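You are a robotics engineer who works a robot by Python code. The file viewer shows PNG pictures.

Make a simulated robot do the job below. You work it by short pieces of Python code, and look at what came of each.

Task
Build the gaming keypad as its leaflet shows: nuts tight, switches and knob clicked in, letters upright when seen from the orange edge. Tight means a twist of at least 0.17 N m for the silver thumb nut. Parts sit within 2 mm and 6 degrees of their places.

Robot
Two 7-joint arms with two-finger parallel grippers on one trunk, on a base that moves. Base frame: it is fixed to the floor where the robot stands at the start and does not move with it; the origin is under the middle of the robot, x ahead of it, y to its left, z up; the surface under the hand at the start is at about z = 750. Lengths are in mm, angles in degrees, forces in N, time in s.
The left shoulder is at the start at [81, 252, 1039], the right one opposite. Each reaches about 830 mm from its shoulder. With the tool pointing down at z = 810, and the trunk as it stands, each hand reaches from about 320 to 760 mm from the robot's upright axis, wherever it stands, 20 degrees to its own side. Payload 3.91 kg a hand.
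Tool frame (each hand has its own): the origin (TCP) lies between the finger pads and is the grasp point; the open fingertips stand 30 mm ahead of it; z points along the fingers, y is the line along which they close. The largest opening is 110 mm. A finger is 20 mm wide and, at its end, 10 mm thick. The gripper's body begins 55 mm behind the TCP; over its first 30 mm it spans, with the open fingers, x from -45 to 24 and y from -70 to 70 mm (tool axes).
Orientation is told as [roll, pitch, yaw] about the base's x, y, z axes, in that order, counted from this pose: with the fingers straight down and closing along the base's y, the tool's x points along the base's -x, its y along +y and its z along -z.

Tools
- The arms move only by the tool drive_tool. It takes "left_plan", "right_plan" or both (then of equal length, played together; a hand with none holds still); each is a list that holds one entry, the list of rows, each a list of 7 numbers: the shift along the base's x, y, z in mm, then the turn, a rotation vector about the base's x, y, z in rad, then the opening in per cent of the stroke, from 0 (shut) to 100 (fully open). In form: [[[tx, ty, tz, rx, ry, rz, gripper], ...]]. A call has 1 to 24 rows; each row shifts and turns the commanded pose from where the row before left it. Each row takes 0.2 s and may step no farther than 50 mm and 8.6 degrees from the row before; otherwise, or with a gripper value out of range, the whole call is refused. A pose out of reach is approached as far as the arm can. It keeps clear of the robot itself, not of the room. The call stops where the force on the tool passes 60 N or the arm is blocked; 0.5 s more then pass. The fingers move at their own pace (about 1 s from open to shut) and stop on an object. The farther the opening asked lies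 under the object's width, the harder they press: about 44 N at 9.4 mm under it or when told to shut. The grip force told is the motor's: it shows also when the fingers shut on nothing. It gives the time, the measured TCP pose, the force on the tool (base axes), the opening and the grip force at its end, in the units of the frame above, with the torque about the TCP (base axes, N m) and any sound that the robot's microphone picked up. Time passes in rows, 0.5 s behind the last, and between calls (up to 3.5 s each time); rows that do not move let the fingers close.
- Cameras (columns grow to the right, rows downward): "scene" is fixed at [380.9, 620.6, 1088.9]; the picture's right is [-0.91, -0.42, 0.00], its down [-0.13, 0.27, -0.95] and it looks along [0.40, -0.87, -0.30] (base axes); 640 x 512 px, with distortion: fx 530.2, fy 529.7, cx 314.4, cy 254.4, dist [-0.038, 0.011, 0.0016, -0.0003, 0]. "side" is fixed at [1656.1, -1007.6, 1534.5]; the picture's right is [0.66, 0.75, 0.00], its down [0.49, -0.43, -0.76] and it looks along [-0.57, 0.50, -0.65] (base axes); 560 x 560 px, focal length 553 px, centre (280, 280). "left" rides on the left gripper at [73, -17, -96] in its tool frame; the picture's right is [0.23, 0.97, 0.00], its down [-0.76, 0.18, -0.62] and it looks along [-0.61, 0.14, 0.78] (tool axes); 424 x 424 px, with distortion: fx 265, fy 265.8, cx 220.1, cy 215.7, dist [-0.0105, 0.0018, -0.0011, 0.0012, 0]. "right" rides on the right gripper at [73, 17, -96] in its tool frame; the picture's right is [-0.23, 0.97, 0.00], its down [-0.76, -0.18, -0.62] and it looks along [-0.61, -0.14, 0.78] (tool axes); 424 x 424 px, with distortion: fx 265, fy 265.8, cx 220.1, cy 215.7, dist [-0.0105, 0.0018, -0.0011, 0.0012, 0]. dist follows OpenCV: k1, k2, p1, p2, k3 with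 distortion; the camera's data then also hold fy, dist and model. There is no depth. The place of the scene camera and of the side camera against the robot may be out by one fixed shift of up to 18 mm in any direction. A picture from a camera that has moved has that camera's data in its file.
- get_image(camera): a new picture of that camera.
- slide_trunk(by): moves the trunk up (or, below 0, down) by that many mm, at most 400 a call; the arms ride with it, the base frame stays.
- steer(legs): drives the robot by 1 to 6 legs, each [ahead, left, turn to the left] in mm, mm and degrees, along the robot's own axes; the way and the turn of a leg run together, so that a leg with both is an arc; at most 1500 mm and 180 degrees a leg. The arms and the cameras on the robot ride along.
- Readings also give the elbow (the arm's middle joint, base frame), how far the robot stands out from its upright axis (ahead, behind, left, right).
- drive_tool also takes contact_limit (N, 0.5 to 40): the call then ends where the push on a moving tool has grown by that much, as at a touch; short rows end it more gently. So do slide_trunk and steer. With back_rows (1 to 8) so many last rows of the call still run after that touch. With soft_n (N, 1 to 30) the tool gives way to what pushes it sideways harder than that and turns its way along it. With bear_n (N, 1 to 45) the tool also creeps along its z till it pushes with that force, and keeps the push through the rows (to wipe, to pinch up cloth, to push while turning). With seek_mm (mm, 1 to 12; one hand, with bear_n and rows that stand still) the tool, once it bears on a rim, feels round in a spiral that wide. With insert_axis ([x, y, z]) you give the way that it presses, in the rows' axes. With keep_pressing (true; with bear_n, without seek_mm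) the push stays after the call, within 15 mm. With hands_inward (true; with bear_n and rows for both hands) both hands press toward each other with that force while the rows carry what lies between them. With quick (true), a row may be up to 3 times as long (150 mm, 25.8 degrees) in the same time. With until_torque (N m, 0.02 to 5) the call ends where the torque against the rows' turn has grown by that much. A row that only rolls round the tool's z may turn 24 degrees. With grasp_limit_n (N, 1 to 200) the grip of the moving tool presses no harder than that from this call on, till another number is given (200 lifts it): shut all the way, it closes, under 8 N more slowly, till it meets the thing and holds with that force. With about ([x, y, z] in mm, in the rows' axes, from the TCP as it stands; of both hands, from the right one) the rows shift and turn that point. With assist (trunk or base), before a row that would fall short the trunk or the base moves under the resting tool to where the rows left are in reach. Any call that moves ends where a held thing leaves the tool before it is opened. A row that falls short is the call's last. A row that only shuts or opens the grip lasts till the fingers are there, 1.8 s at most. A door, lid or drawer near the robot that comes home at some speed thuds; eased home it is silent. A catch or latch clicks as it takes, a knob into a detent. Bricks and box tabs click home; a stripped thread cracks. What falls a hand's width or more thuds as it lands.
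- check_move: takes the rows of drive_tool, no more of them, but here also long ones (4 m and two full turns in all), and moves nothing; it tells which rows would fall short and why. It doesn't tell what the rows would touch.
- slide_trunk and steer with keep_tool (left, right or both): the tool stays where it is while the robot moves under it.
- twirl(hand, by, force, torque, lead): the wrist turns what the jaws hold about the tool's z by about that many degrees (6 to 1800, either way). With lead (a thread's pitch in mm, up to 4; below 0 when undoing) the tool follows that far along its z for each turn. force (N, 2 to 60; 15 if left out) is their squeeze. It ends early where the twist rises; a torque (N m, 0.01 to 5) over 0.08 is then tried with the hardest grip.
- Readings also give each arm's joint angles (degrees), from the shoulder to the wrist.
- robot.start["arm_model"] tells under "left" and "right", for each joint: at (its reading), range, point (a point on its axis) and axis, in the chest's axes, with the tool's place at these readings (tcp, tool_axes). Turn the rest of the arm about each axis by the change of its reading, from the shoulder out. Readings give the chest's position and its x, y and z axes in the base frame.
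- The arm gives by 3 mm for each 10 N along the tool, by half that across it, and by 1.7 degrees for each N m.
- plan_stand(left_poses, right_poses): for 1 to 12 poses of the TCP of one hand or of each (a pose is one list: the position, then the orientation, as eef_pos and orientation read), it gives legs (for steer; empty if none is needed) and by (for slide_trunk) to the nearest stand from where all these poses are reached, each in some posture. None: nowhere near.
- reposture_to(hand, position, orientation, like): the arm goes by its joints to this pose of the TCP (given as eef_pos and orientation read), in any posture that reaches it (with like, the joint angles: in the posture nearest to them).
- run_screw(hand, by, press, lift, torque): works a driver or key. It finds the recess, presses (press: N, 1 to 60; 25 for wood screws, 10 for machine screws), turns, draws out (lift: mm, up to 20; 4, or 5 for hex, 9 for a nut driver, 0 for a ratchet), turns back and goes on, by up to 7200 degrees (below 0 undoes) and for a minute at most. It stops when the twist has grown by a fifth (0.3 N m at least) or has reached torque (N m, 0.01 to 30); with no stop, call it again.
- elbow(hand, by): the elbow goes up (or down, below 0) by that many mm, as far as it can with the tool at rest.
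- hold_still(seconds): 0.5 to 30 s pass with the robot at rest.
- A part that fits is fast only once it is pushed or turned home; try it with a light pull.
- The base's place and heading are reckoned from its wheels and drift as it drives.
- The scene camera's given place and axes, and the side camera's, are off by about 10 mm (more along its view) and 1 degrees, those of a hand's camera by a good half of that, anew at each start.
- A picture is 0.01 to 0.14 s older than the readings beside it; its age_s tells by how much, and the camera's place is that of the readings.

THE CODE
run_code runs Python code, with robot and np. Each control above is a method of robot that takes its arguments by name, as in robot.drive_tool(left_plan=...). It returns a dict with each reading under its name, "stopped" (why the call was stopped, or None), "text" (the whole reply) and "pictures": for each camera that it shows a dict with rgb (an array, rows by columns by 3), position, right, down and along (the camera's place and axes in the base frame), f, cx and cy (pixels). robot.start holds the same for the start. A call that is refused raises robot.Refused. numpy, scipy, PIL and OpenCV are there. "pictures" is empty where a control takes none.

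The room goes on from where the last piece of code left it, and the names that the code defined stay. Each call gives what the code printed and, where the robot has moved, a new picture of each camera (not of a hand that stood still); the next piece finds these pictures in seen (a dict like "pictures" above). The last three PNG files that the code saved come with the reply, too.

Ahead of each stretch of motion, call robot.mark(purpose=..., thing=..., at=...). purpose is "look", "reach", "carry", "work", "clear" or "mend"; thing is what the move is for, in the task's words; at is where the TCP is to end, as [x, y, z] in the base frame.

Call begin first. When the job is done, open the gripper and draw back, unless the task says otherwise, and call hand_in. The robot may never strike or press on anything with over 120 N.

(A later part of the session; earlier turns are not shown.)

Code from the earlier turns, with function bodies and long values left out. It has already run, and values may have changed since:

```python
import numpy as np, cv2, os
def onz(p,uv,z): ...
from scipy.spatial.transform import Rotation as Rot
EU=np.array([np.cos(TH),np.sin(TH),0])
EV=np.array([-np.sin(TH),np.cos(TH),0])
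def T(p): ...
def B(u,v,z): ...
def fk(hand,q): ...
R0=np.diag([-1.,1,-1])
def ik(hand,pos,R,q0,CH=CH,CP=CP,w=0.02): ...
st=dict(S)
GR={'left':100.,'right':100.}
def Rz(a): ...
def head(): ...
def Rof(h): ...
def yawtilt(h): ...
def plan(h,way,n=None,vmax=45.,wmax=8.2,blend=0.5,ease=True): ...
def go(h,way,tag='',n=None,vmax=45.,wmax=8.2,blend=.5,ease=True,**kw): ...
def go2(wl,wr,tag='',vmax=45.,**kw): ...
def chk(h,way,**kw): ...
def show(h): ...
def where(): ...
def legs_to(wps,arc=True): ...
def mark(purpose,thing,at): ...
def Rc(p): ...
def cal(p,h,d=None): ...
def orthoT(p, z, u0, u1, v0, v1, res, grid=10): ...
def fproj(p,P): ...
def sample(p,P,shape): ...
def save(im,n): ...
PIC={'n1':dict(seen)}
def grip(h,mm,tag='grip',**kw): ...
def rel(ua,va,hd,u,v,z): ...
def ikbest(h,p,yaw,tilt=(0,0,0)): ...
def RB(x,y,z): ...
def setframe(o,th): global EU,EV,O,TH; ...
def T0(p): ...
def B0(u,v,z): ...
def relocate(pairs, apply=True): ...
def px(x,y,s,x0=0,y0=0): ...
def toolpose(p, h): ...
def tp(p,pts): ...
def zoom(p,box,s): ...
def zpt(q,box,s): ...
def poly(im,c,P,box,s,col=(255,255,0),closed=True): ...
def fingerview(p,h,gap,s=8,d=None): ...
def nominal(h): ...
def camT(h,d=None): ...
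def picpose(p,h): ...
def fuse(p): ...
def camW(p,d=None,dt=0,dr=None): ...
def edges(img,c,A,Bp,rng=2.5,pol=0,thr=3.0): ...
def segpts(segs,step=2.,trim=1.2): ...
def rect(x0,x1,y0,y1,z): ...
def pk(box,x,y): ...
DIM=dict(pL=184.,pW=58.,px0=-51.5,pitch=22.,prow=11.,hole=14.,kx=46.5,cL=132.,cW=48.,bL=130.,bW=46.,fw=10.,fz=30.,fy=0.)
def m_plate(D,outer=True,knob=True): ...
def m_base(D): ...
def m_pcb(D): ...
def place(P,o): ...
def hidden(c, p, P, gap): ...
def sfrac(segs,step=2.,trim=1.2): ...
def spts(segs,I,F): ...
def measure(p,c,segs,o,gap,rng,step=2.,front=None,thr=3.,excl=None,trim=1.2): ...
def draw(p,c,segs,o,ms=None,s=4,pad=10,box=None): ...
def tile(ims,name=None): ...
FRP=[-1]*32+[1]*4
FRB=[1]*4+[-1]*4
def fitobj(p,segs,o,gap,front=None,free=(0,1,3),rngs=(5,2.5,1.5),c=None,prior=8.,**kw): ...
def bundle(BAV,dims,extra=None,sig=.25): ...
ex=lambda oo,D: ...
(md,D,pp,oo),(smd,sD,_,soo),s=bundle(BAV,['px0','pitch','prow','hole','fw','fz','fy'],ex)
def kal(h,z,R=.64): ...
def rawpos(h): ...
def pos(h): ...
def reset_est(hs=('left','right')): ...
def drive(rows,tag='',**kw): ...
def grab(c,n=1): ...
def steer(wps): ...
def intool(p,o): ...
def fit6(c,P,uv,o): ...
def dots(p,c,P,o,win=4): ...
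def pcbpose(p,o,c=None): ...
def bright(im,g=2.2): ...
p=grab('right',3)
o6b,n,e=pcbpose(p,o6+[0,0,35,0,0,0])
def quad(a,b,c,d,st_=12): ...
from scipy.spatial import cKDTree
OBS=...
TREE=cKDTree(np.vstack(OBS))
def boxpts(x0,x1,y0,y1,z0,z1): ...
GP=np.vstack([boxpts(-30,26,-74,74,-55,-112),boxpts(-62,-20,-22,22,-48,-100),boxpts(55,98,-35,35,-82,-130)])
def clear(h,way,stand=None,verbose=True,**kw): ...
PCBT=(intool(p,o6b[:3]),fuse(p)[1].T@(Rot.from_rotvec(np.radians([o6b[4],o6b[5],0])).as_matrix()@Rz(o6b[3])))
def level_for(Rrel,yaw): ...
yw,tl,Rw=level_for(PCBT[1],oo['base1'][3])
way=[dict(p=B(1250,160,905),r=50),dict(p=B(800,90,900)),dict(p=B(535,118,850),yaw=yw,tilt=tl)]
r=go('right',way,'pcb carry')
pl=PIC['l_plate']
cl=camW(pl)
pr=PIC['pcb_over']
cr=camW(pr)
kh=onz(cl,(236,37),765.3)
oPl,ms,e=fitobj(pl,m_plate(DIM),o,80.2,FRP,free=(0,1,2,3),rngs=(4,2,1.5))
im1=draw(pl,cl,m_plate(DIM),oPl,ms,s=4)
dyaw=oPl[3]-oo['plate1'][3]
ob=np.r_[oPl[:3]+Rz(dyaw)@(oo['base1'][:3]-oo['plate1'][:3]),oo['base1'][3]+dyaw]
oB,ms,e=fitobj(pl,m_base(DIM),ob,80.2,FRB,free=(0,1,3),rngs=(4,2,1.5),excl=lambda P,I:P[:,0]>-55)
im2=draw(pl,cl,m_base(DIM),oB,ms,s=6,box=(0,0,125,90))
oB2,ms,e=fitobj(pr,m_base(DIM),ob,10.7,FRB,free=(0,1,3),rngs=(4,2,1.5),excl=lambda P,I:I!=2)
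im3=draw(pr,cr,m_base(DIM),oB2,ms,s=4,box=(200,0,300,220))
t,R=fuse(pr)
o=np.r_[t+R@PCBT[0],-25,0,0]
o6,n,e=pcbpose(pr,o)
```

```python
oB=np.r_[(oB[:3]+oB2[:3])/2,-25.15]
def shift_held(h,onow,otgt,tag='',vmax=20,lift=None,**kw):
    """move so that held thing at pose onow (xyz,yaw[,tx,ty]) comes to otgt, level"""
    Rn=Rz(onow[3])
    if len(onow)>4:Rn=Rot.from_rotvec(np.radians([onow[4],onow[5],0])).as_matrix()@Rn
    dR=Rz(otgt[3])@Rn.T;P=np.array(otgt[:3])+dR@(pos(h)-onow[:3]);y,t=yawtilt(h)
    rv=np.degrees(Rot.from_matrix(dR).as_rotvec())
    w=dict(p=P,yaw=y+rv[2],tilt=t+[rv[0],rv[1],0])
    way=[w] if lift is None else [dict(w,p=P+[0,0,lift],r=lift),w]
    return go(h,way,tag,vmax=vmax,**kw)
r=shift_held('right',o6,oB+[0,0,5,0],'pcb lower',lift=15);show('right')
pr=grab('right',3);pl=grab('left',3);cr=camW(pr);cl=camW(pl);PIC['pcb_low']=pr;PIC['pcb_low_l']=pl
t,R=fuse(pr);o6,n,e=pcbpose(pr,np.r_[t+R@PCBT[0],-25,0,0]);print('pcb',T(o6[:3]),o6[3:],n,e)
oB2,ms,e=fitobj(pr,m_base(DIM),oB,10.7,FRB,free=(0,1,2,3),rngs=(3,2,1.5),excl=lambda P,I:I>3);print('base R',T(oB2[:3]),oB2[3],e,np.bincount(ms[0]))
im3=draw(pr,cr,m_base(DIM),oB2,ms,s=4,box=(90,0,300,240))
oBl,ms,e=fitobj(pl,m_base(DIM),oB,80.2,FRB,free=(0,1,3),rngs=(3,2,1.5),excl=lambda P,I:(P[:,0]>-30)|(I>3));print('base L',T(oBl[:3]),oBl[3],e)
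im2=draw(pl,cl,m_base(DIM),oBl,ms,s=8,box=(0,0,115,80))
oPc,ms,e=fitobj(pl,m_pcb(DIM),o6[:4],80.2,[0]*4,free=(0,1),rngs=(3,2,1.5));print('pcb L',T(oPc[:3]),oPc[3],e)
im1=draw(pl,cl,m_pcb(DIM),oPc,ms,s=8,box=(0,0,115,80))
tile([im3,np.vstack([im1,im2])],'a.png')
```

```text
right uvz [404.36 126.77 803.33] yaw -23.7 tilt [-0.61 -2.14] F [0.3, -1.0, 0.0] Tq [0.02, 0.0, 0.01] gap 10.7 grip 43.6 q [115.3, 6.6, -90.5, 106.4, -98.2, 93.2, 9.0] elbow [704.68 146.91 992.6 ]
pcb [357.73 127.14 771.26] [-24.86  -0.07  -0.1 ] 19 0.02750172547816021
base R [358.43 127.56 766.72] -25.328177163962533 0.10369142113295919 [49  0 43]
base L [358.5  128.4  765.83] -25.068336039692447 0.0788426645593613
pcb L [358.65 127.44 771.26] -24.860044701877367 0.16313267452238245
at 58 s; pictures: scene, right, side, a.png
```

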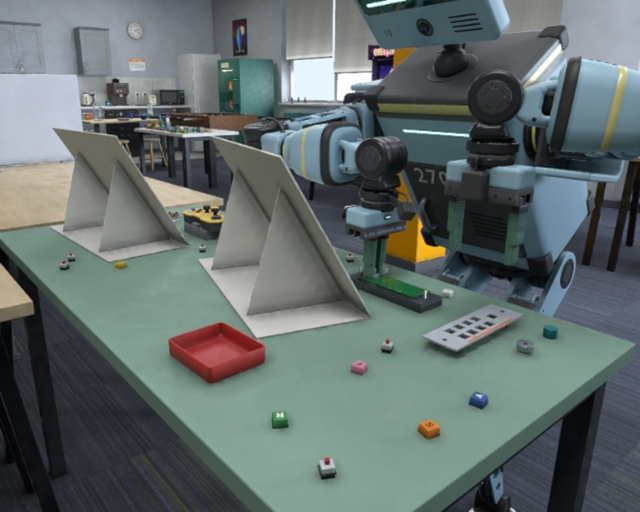

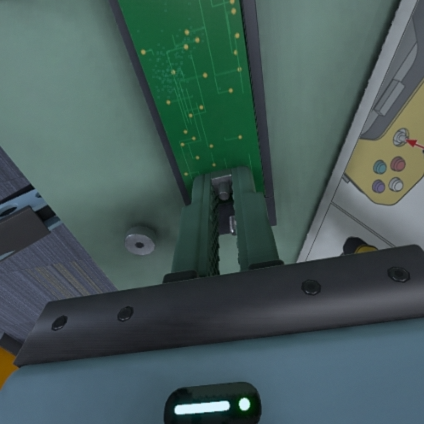

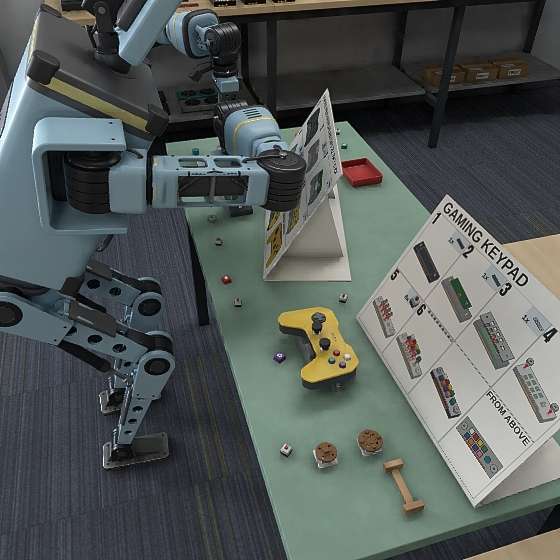

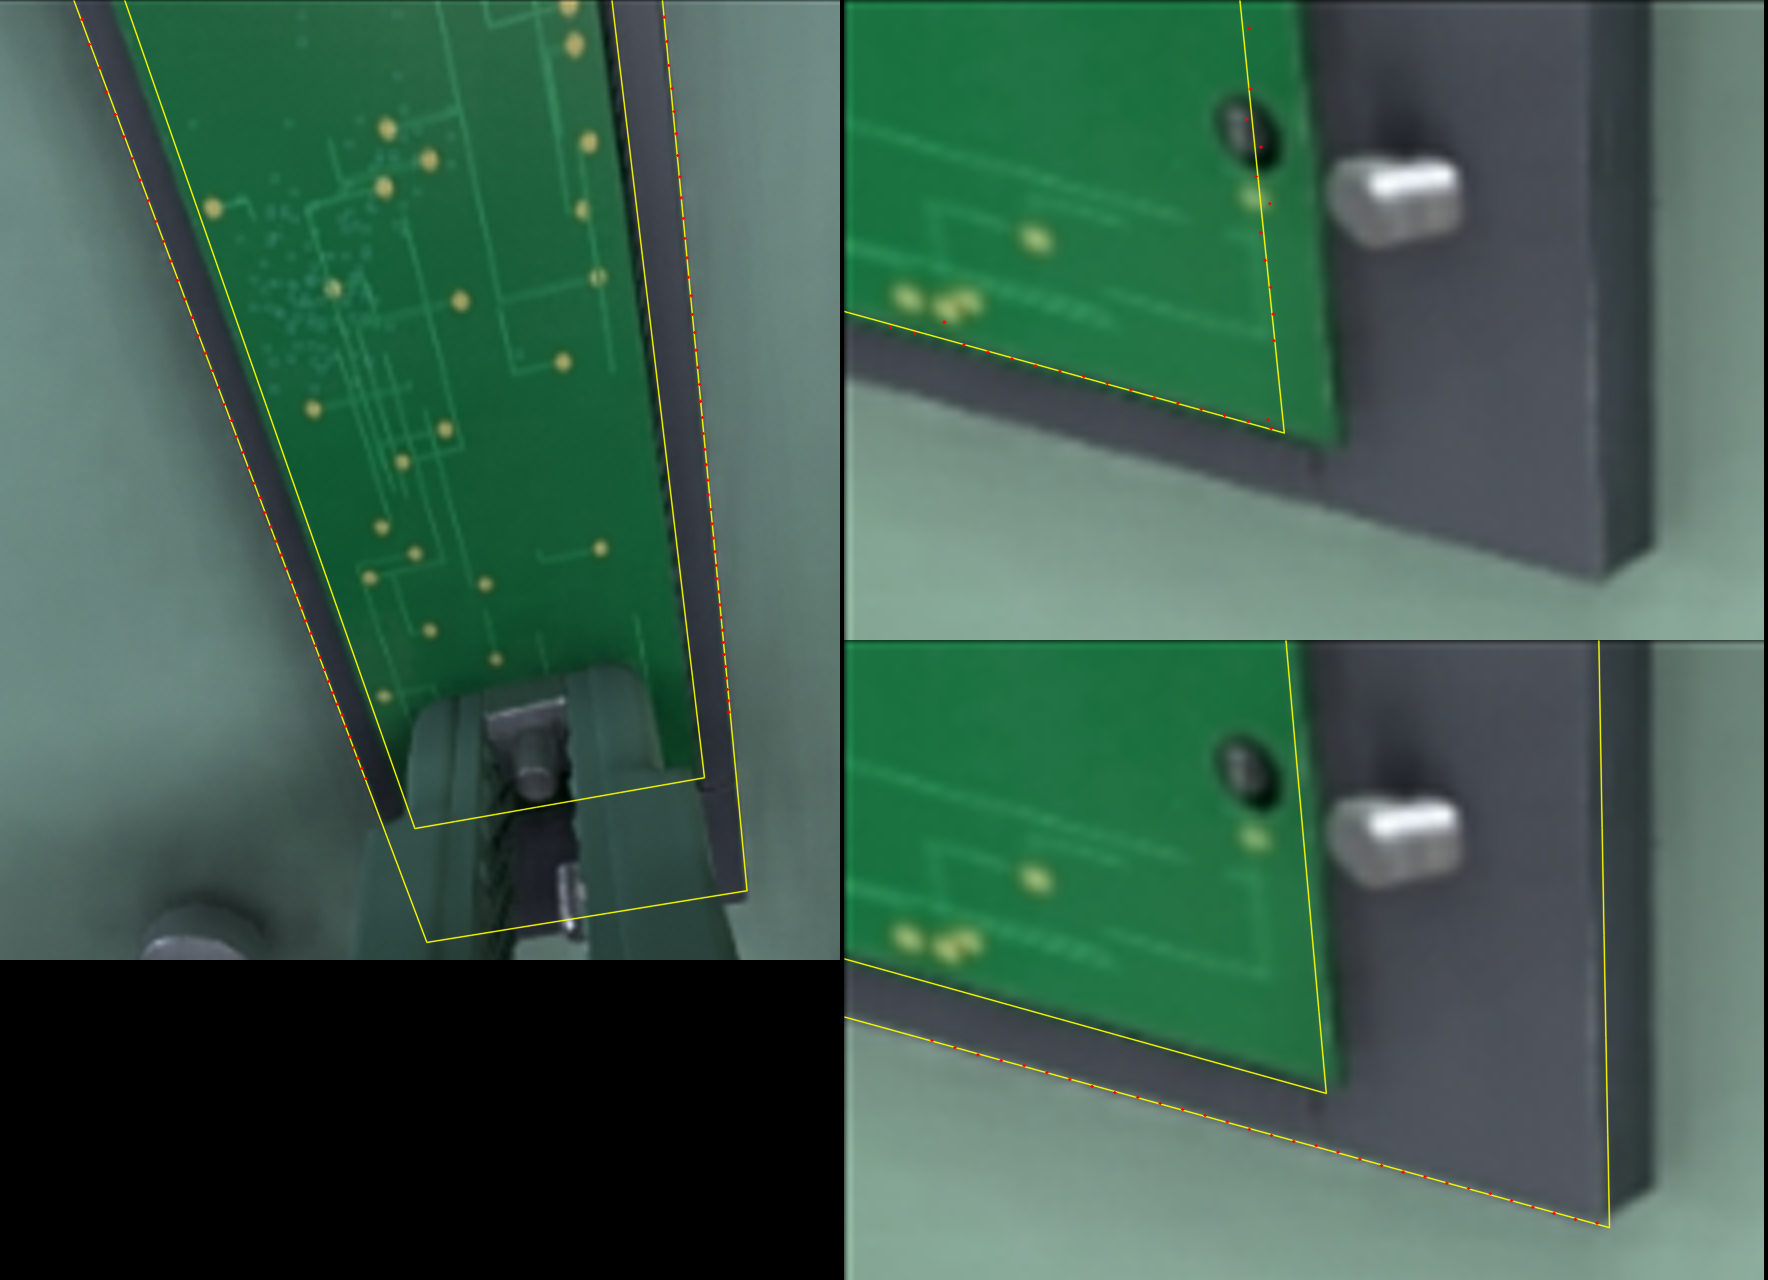

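```python
dz=771.26-766.72
oBl,ms,e=fitobj(pl,m_base(DIM),oB+[0,0,0,0],80.2,[0]*8,free=(0,1,3),rngs=(2.5,2,1.5),excl=lambda P,I:(P[:,0]>-30)|(I>3));print('base L',T(oBl[:3]),oBl[3],e,np.bincount(ms[0]))
im2=draw(pl,cl,m_base(DIM),oBl,ms,s=8,box=(0,0,115,80))
oPc,ms,e=fitobj(pl,m_pcb(DIM),np.r_[o6[:2]-4*EU[:2],oBl[2]+dz,o6[3]],80.2,[0]*4,free=(0,1),rngs=(2.5,2,1.5));print('pcb L',T(oPc[:3]),oPc[3],e)
im1=draw(pl,cl,m_pcb(DIM),oPc,ms,s=8,box=(0,0,115,80))
print('hole',T(onz(cl,px(1246-844,133,8),oBl[2]+dz)),'earlier pin top',[T(onz(camW(PIC['l_plate']),px(886-580,101,6),oBl[2]+z)) for z in(-4,-2,0)])
b=(195,170,290,240);im=bright(zoom(pr,b,10),1.6)
for du,col in((0,(255,255,0)),(3,(255,0,0))):
    for a_,b_ in m_base(DIM): poly(im,cr,place([a_,b_],oB2+np.r_[du*EU,0]),b,10,col,False)
for a_,b_ in m_pcb(DIM): poly(im,cr,place([a_,b_],o6),b,10,(0,255,255),False)
tile([im,np.vstack([im1,im2])],'a.png')
```

```text
base L [359.32 128.48 765.83] -24.988123171051665 0.09246873596369616 [ 0  0 31 20]
pcb L [354.35 127.7  770.37] -24.860044701877367 0.11328955219088489
hole [294.68 128.09 770.37] earlier pin top [array([298.7 , 129.03, 761.83]), array([297.73, 128.72, 763.83]), array([296.76, 128.41, 765.83])]
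at 58 s; pictures: a.png
```

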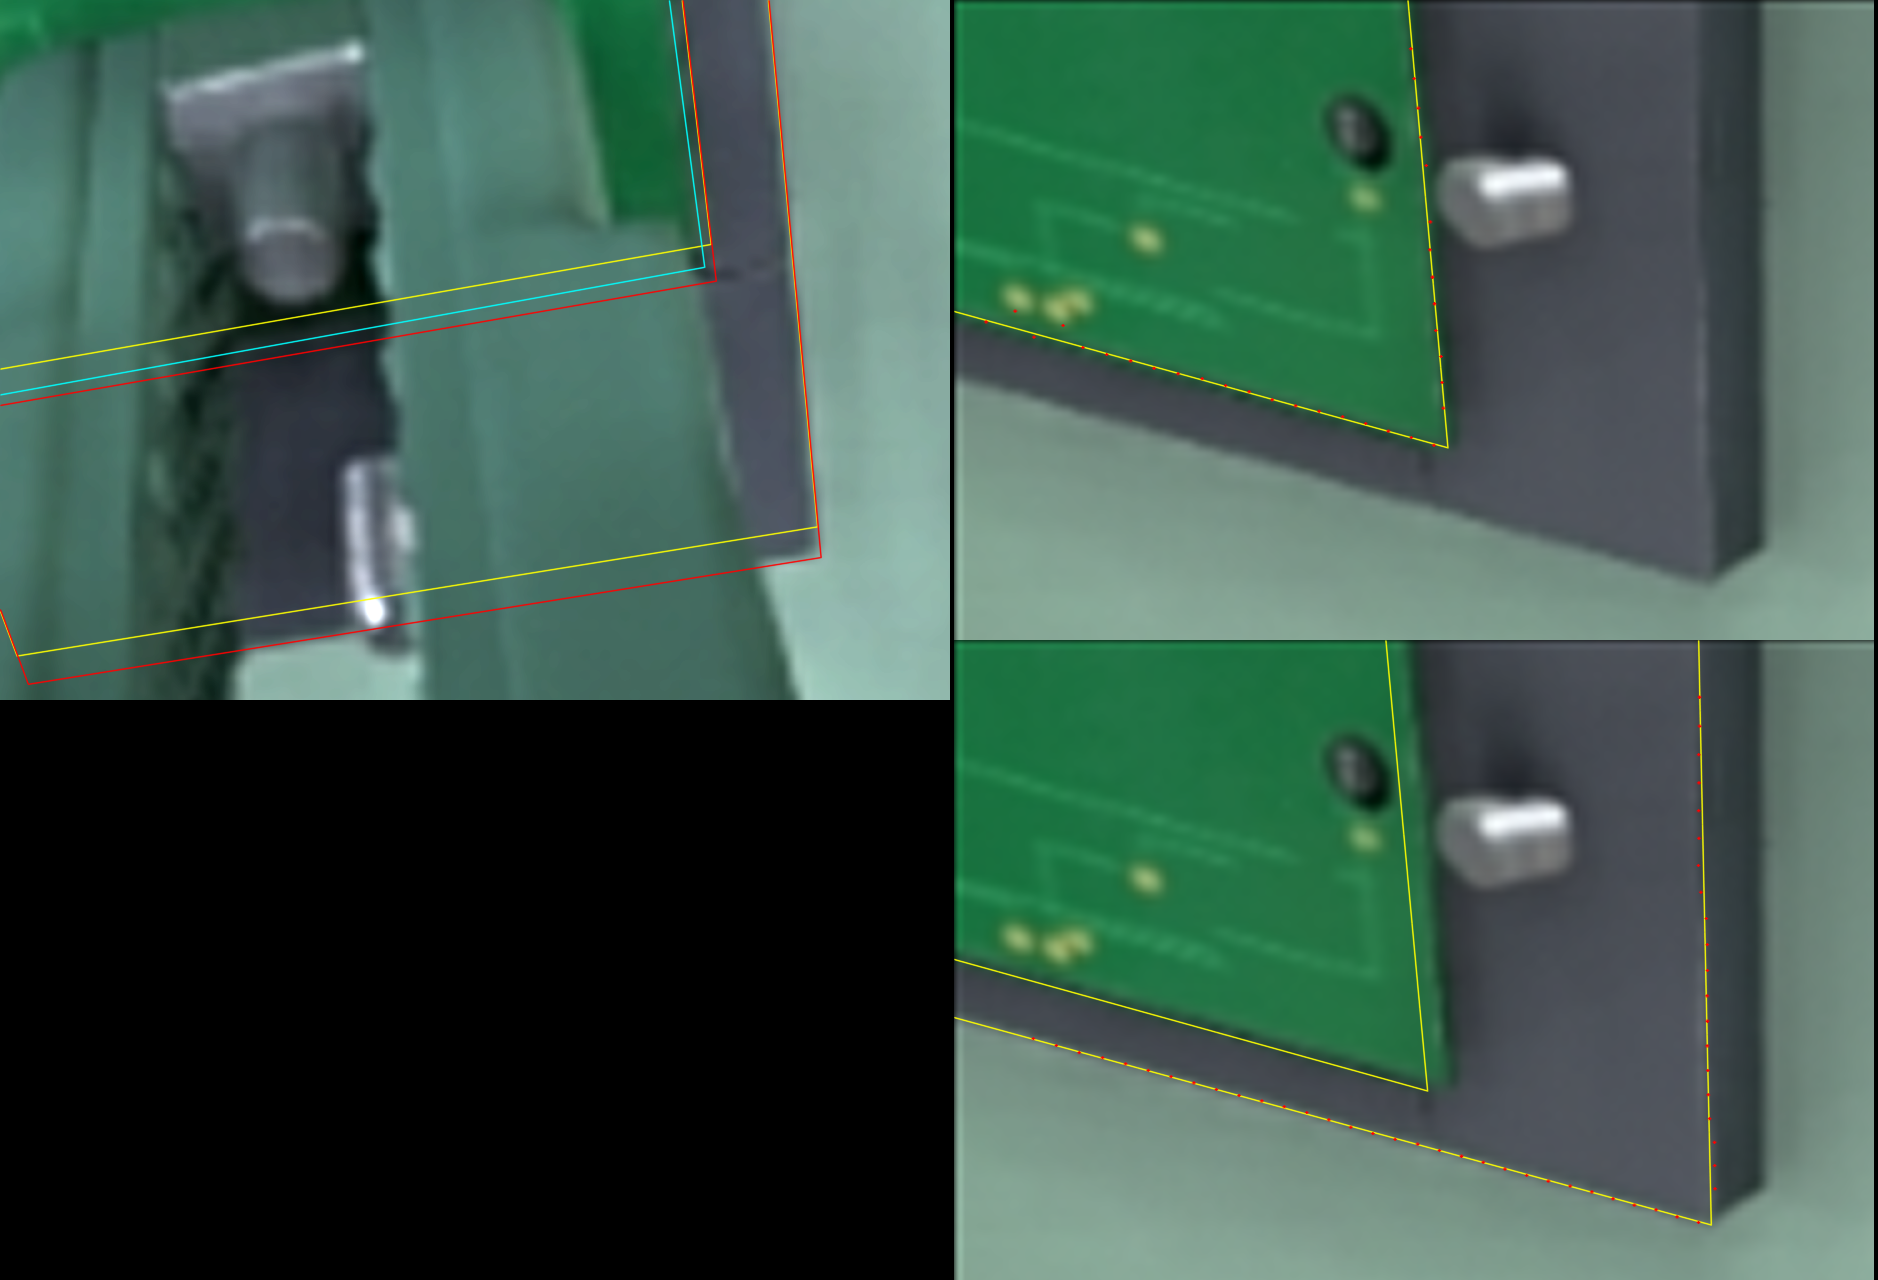

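```python
tg=np.r_[o6[:3]+3.9*EU+.45*EV+[0,0,-4.5],o6[3]-.4]
r=shift_held('right',o6,tg,'pcb in',vmax=4,lift=3.5);show('right')
pr=grab('right',3);pl=grab('left',3);cr=camW(pr);cl=camW(pl)
t,R=fuse(pr);o6,n,e=pcbpose(pr,np.r_[t+R@PCBT[0],-25,0,0]);print('pcb',T(o6[:3]),o6[3:],n,e,intool(pr,o6[:3]))
oB2,ms,e=fitobj(pr,m_base(DIM),oB2+np.r_[2.4*EU,0],10.7,FRB,free=(0,1,2,3),rngs=(3,2,1.5),excl=lambda P,I:I>3);print('base R',T(oB2[:3]),oB2[3],e,np.bincount(ms[0]))
tile([bright(zoom(pr,(90,0,300,240),4),1.3),bright(zoom(pl,(0,0,115,80),9),1.3)],'a.png')
```

```text
right uvz [407.94 126.75 799.  ] yaw -24.2 tilt [-0.51 -1.86] F [0.7, 0.0, 1.9] Tq [0.06, 0.18, 0.01] gap 10.7 grip 43.9 q [114.9, 7.5, -90.7, 107.0, -98.7, 92.8, 9.3] elbow [708.84 149.58 990.5 ]
pcb [361.3  127.7  767.15] [-25.42  -0.01   0.3 ] 19 0.025085339696339304 [47.6   0.99 30.38]
base R [361.19 127.26 765.89] -25.36657289538144 0.08428162923130297 [48  1 41]
at 59 s; pictures: scene, right, side, a.png
```

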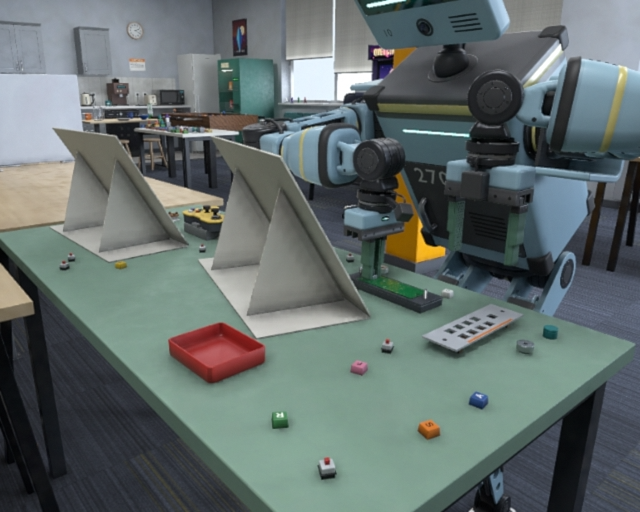

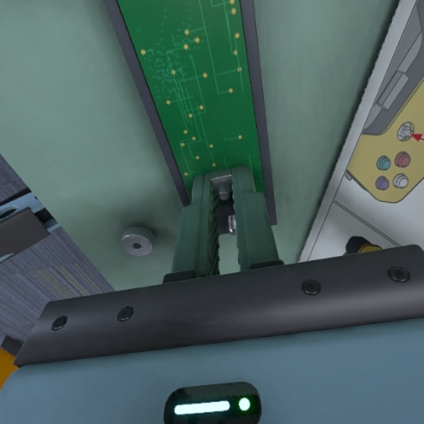

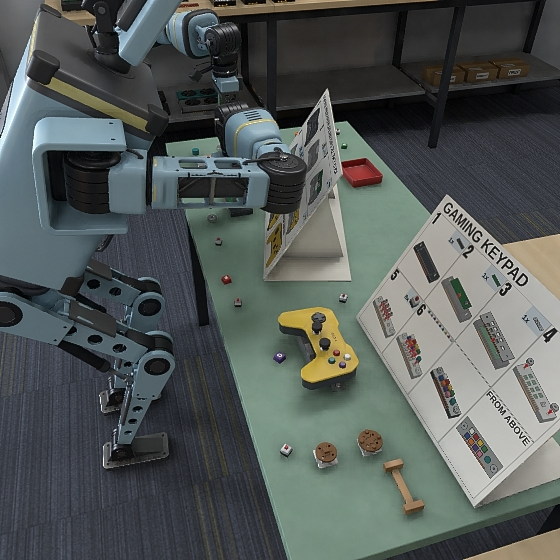

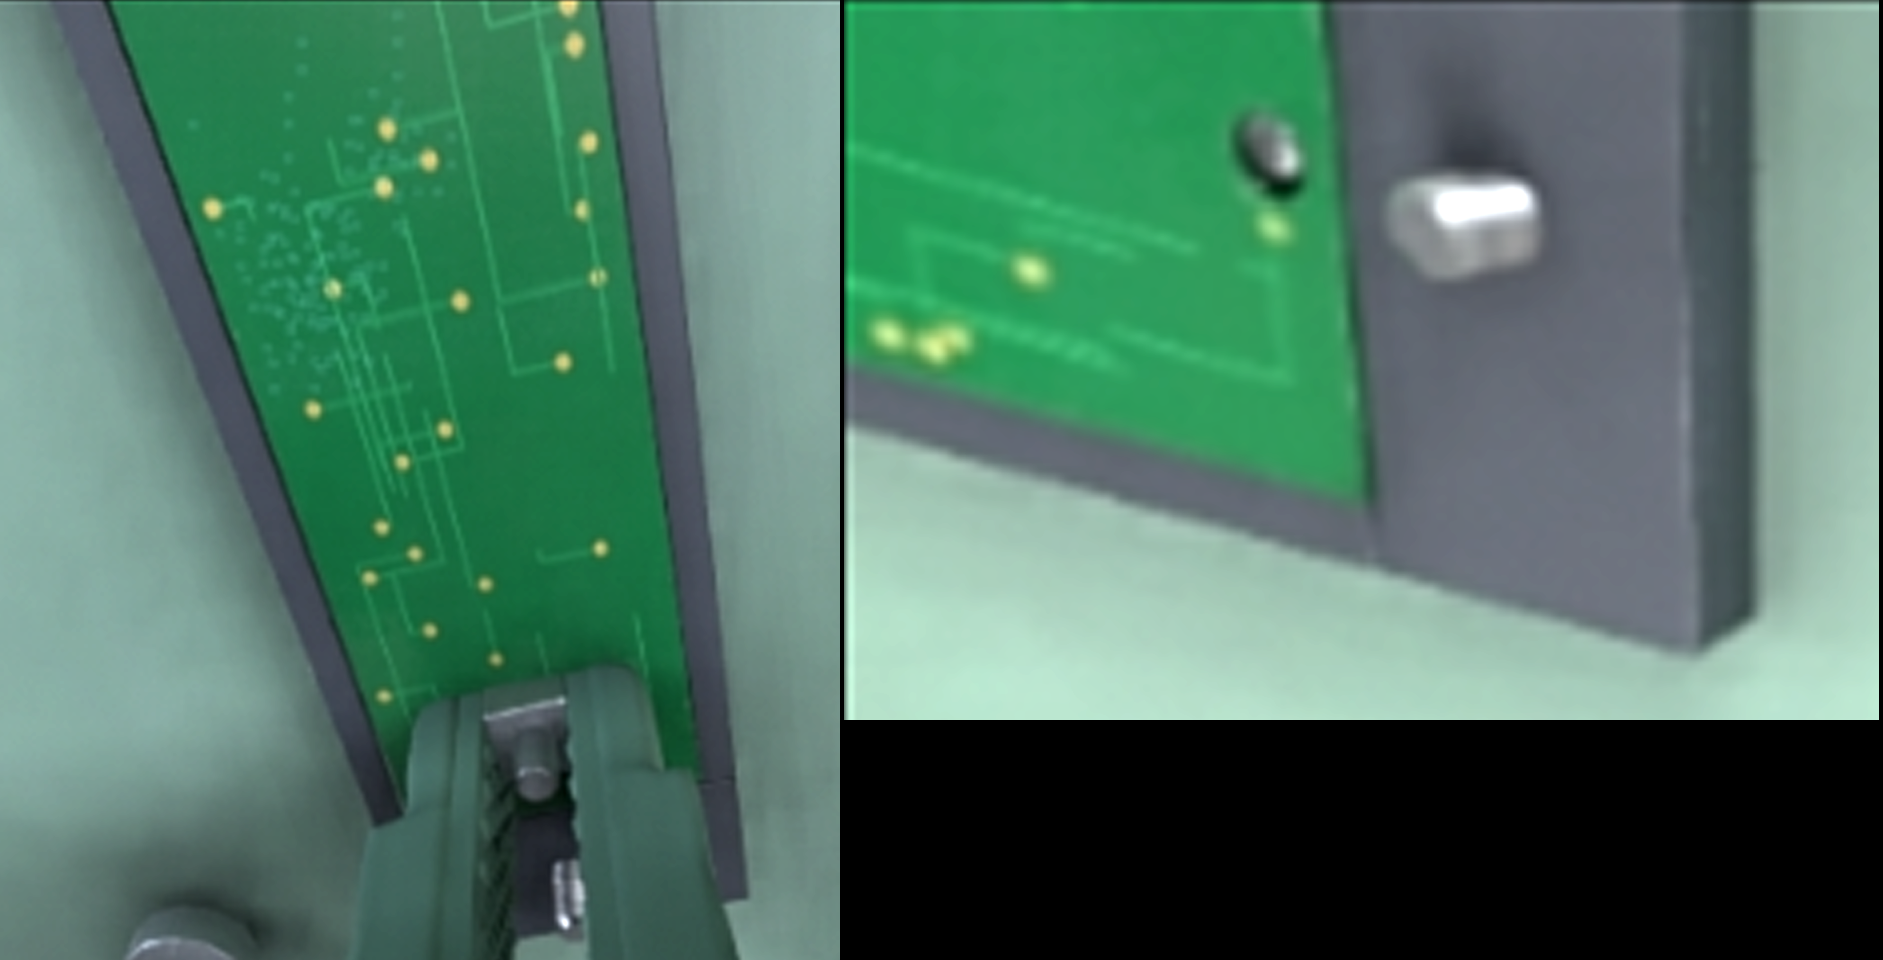

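```python
zb=765.83
oPc,ms,e=fitobj(pl,m_pcb(DIM),np.r_[oPc[:2]+4*EU[:2],zb+1.8,o6[3]],80.2,[0]*4,free=(0,1),rngs=(2.5,2,1.5));print('pcb L',T(oPc[:3]),oPc[3],e,'left end',T(place([[-65,23,0]],oPc)[0]))
print('hole',T(onz(cl,px(1269-844,155,9),zb+1.8)))
b=(25,0,85,70);A=bright(zoom(pl,b,14),1.5);Bq=bright(zoom(PIC['l_plate'],b,14),1.5)
mix=(A*.5+Bq*.5).astype(np.uint8)
tile([A,Bq],'a.png');tile([mix],'b.png')
```

```text
pcb L [358.14 128.63 767.63] -25.416251469493766 0.07634373484636334 left end [293.5  152.61 767.63]
hole [298.13 129.41 767.63]
at 59 s; pictures: a.png, b.png
```

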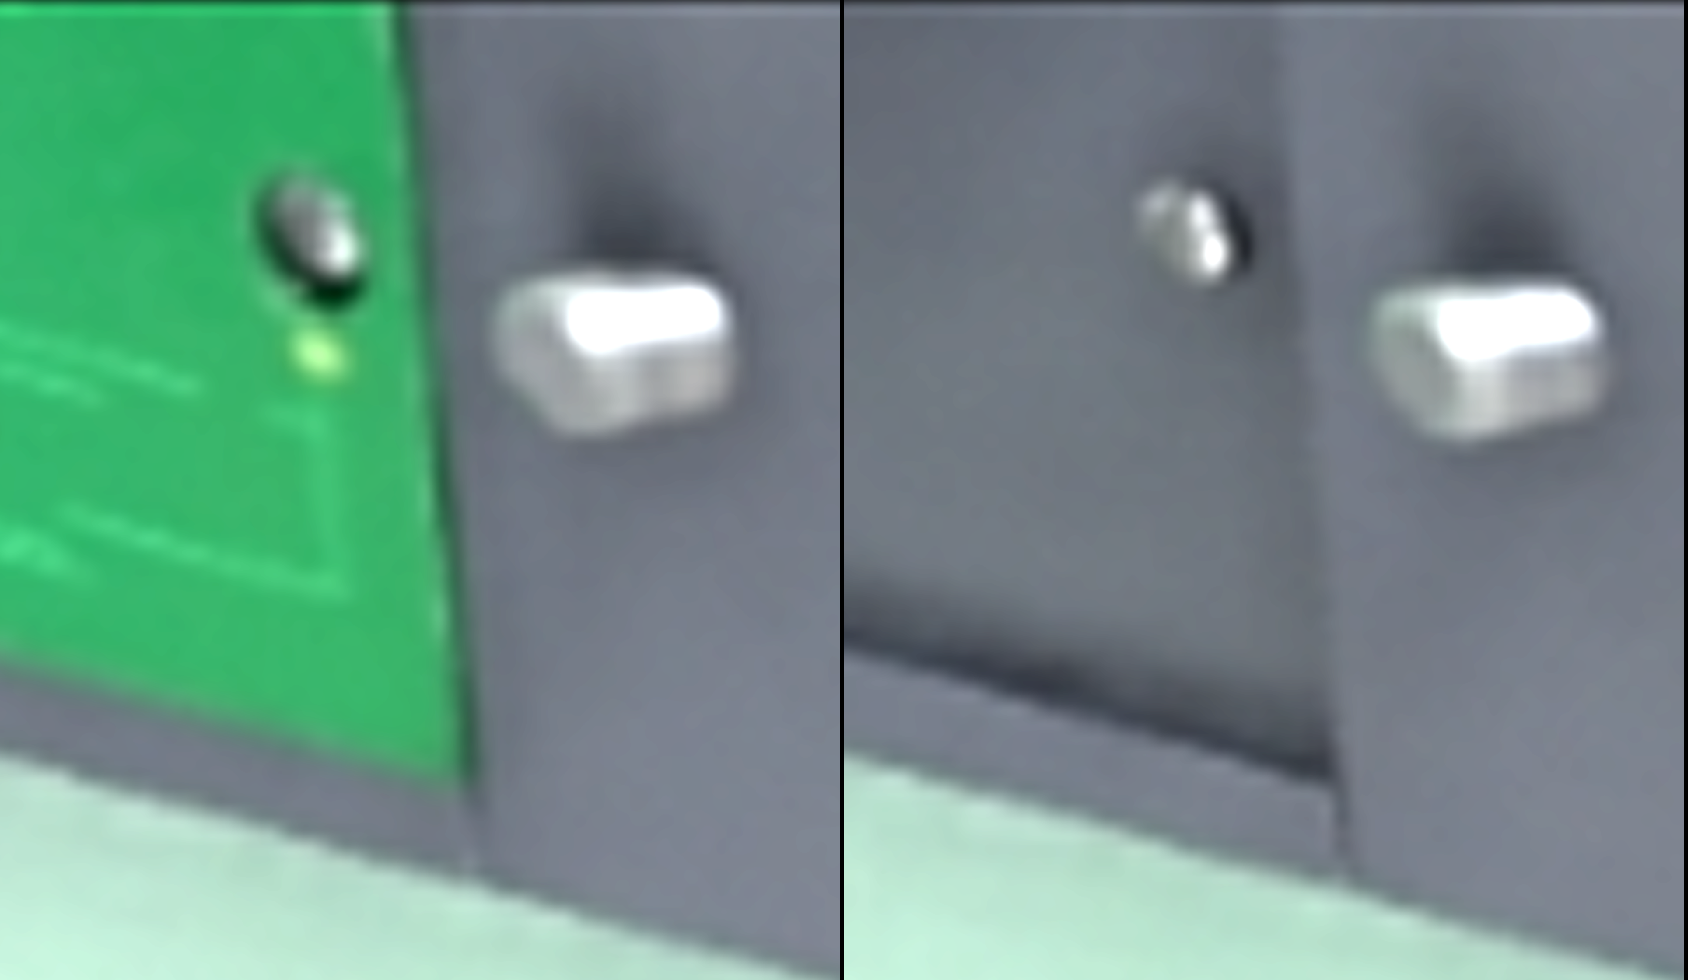

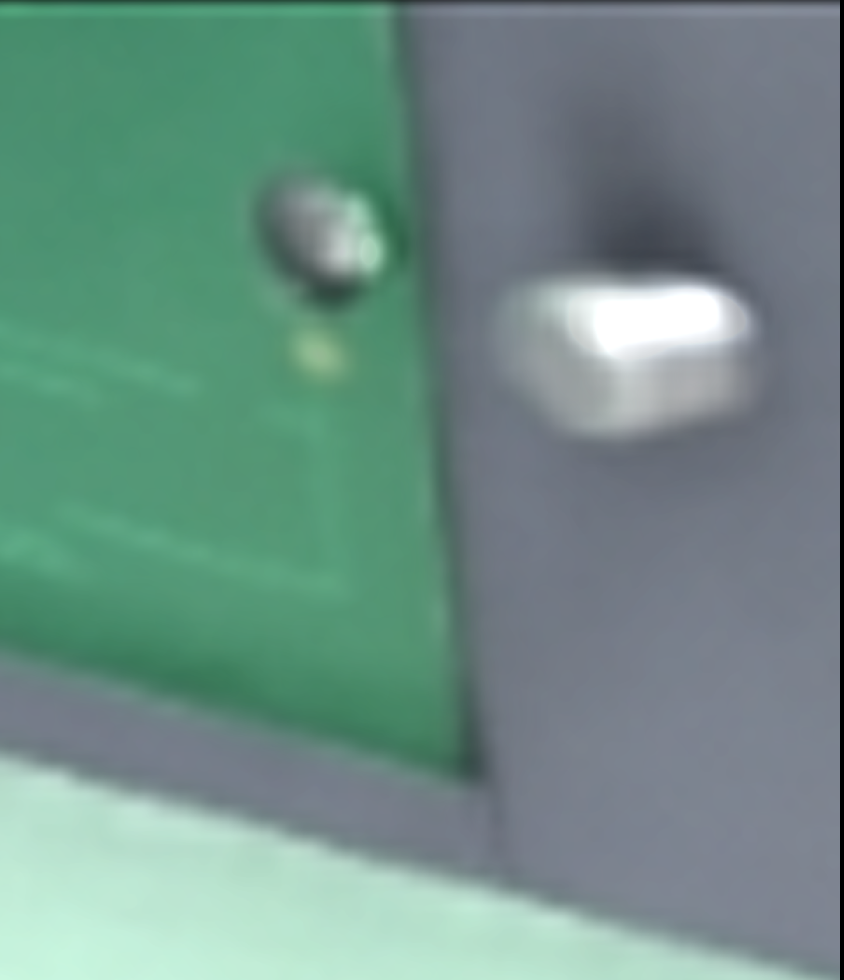

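```python
def rel(h,ds,tag='',dyaw=0,g=None,**kw):
    ds=np.array(ds,float).reshape(-1,3);gg=GR[h] if g is None else g/1.1
    return drive({h:[[*map(float,d),0,0,float(np.radians(dyaw)) if i==0 else 0.,float(gg)] for i,d in enumerate(ds)]},tag,**kw)
r=rel('right',[1.1*EU-.3*EV+[0,0,.4]]+[[0,0,-1.]]*8,'pcb seat',dyaw=.1,contact_limit=3);show('right')
pr=grab('right',3);pl=grab('left',3);cr=camW(pr);cl=camW(pl)
t,R=fuse(pr);o6,n,e=pcbpose(pr,np.r_[t+R@PCBT[0],-25,0,0]);print('pcb',T(o6[:3]),o6[3:],n,e,intool(pr,o6[:3]))
oB2,ms,e=fitobj(pr,m_base(DIM),oB2,10.7,FRB,free=(0,1,2,3),rngs=(3,2,1.5),excl=lambda P,I:I>3);print('base R',T(oB2[:3]),oB2[3],e,np.bincount(ms[0]))
tile([bright(zoom(pr,(90,0,300,240),4),1.3),bright(zoom(pl,(0,0,115,80),9),1.3)],'a.png')
```

```text
STOPPED: stopped in row 5 (right hand): the force on the tool changed by as much as was asked; the commanded pose now lies on the row's line, as far along as the tool got
right uvz [408.86 127.1  797.26] yaw -24.1 tilt [-0.67 -2.22] F [0.6, -0.8, 0.0] Tq [0.02, -0.02, 0.01] gap 10.7 grip 43.9 q [114.7, 7.5, -91.1, 107.0, -99.0, 92.8, 9.3] elbow [710.36 149.39 986.9 ]
pcb [362.61 128.04 764.39] [-25.33  -0.11   0.03] 19 0.022001167240254915 [47.6   1.   30.33]
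base R [361.   127.86 766.74] -25.290073036660747 0.092314362377066 [47  0 41]
at 60 s; pictures: scene, right, side, a.png
```

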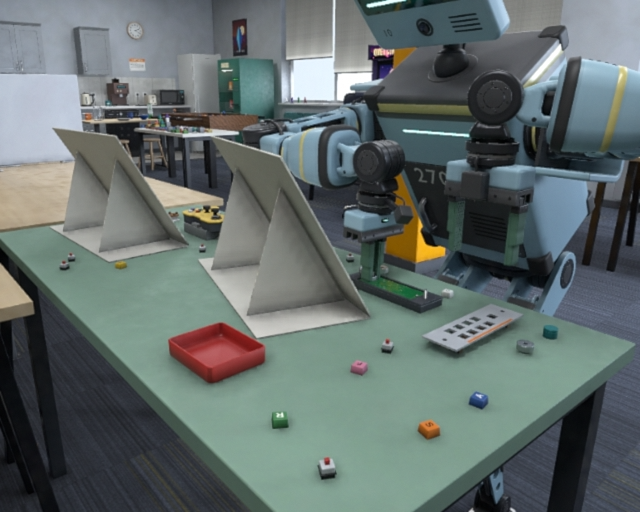

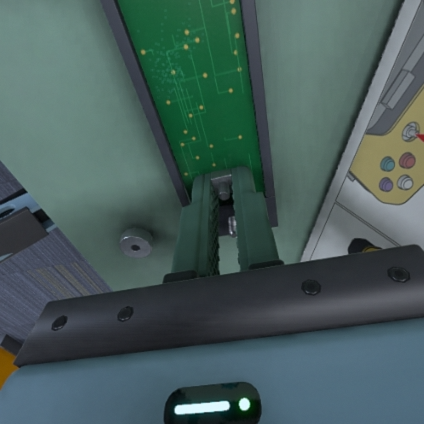

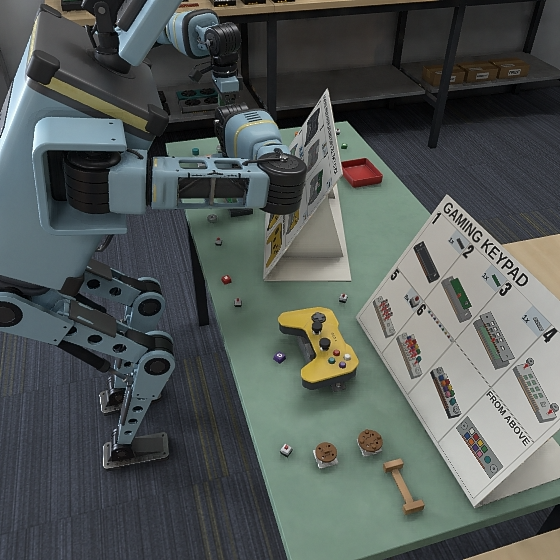

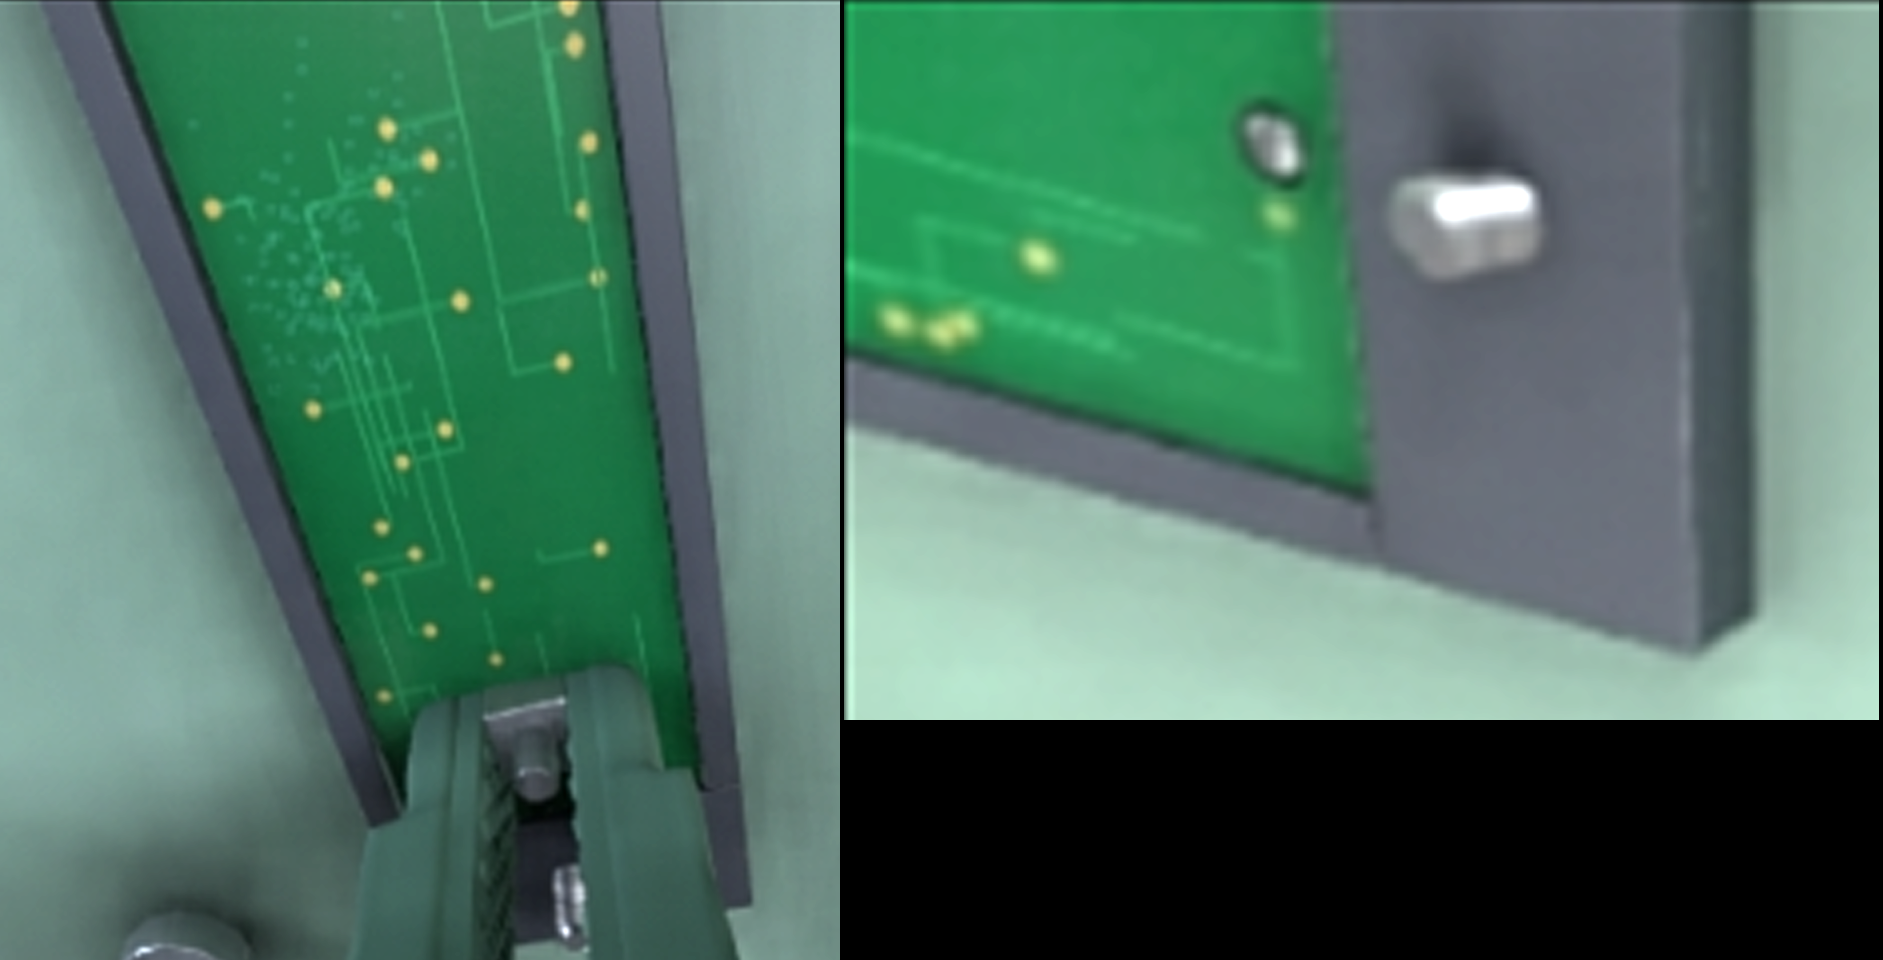

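```python
r=rel('right',[[0,0,-.7]]*8,'pcb floor',contact_limit=3);show('right')
pr=grab('right',2);cr=camW(pr)
t,R=fuse(pr);o6,n,e=pcbpose(pr,np.r_[t+R@PCBT[0],-25,0,0]);print('pcb',T(o6[:3]),o6[3:],n,e,intool(pr,o6[:3]))
oB2,ms,e=fitobj(pr,m_base(DIM),oB2,10.7,FRB,free=(0,1,2,3),rngs=(3,2,1.5),excl=lambda P,I:I>3);print('base R',T(oB2[:3]),oB2[3],e,np.bincount(ms[0]))
```

```text
STOPPED: stopped in row 5 (right hand): the force on the tool changed by as much as was asked; the commanded pose now lies on the row's line, as far along as the tool got
right uvz [408.86 127.1  797.26] yaw -24.1 tilt [-0.67 -2.22] F [0.4, 0.4, 0.5] Tq [-0.03, -0.01, 0.01] gap 10.7 grip 44.4 q [114.7, 7.5, -91.1, 107.0, -99.0, 92.8, 9.3] elbow [710.36 149.39 986.9 ]
pcb [362.53 127.95 765.02] [-25.33  -0.1    0.  ] 19 0.02593164032396089 [47.6   1.   30.34]
base R [360.96 127.79 767.35] -25.27890174984681 0.07867699526527194 [47  0 40]
at 62 s; pictures: scene, side
```

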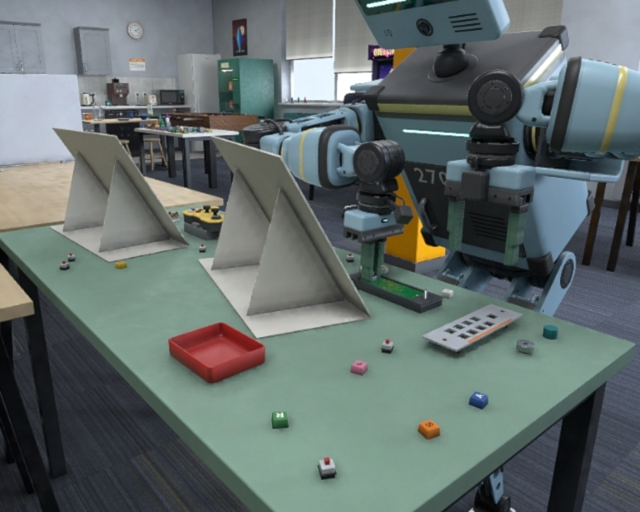

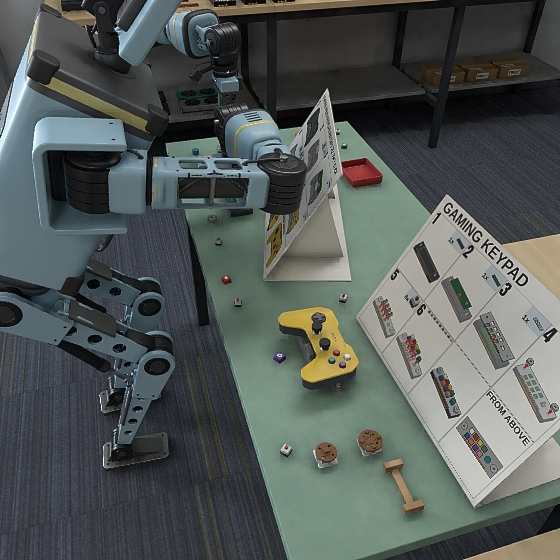

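```python
mark('clear','green circuit board',B(570,60,885))
r=grip('right',20,'pcb release')
pl=grab('left',3);oPl,ms,e=fitobj(pl,m_plate(DIM),oPl+np.r_[.8*EU,0],80.2,FRP,free=(0,1,2,3),rngs=(3,2,1.5));print('plate',T(oPl[:3]),oPl[3],e)
hd=head();tg=place([[18,0,25.3]],oPl)[0]
mark('reach','switch plate',tg)
wr=[dict(d=[0,0,55],r=25),dict(p=B(570,60,885),yaw=hd+45,tilt=(0,0,0),g=40)]
wl=[dict(p=tg+[0,0,45],yaw=oPl[3]+180,tilt=(0,0,0),g=74,r=20),dict(p=tg)]
clear('right',wr);print(chk('right',wr))
r=go2(wl,wr,'to plate');show('left');show('right')
pl=grab('left',3);pr=grab('right',3);PIC['plate_at']=pl;PIC['r_wait']=pr
o2,ms,e=fitobj(pl,m_plate(DIM),oPl,74,FRP,free=(0,1,2,3),rngs=(4,2,1.5));print('plate',T(o2[:3]),o2[3],e,intool(pl,o2))
tile([draw(pl,camW(pl),m_plate(DIM),o2,ms,s=3.5,box=(90,0,360,270)),zoom(pr,(150,0,424,260),3.5)],'a.png')
```

```text
plate [165.65 154.84 765.39] -113.02219217340331 0.08076583908957181
right clearance {'upper': (44, 0), 'elbow': (35, 0), 'fore': (54, 0), 'wrist': (111, 0), 'body': (62, 0), 'fing': (66, 0)} of 19 ik err 0.0 q [120.0, 37.0, -78.0, 140.0, -85.0, 99.0, -122.0] elbow [ 872.  102. 1026.]
every row is in reach
left uvz [165.79 136.98 790.42] yaw 67.1 tilt [0.04 0.09] F [0.4, 0.4, -0.8] Tq [0.0, -0.01, -0.01] gap 74.4 grip 0.1 q [115.9, 65.4, -93.9, 129.7, -99.2, 83.8, -113.5] elbow [ -96.59  -19.35 1019.7 ]
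right uvz [569.27  60.83 883.94] yaw 110.7 tilt [ 0.46 -0.36] F [0.5, 0.8, -0.9] Tq [0.02, 0.03, 0.0] gap 39.8 grip 0.1 q [119.1, 37.1, -78.6, 140.6, -85.8, 98.4, -121.7] elbow [ 872.44  102.39 1027.7 ]
plate [165.84 154.61 764.83] -112.99589929947129 0.08144752740950281 [-17.87  -0.49  25.76]
at 67 s; pictures: scene, right, left, side, a.png
```

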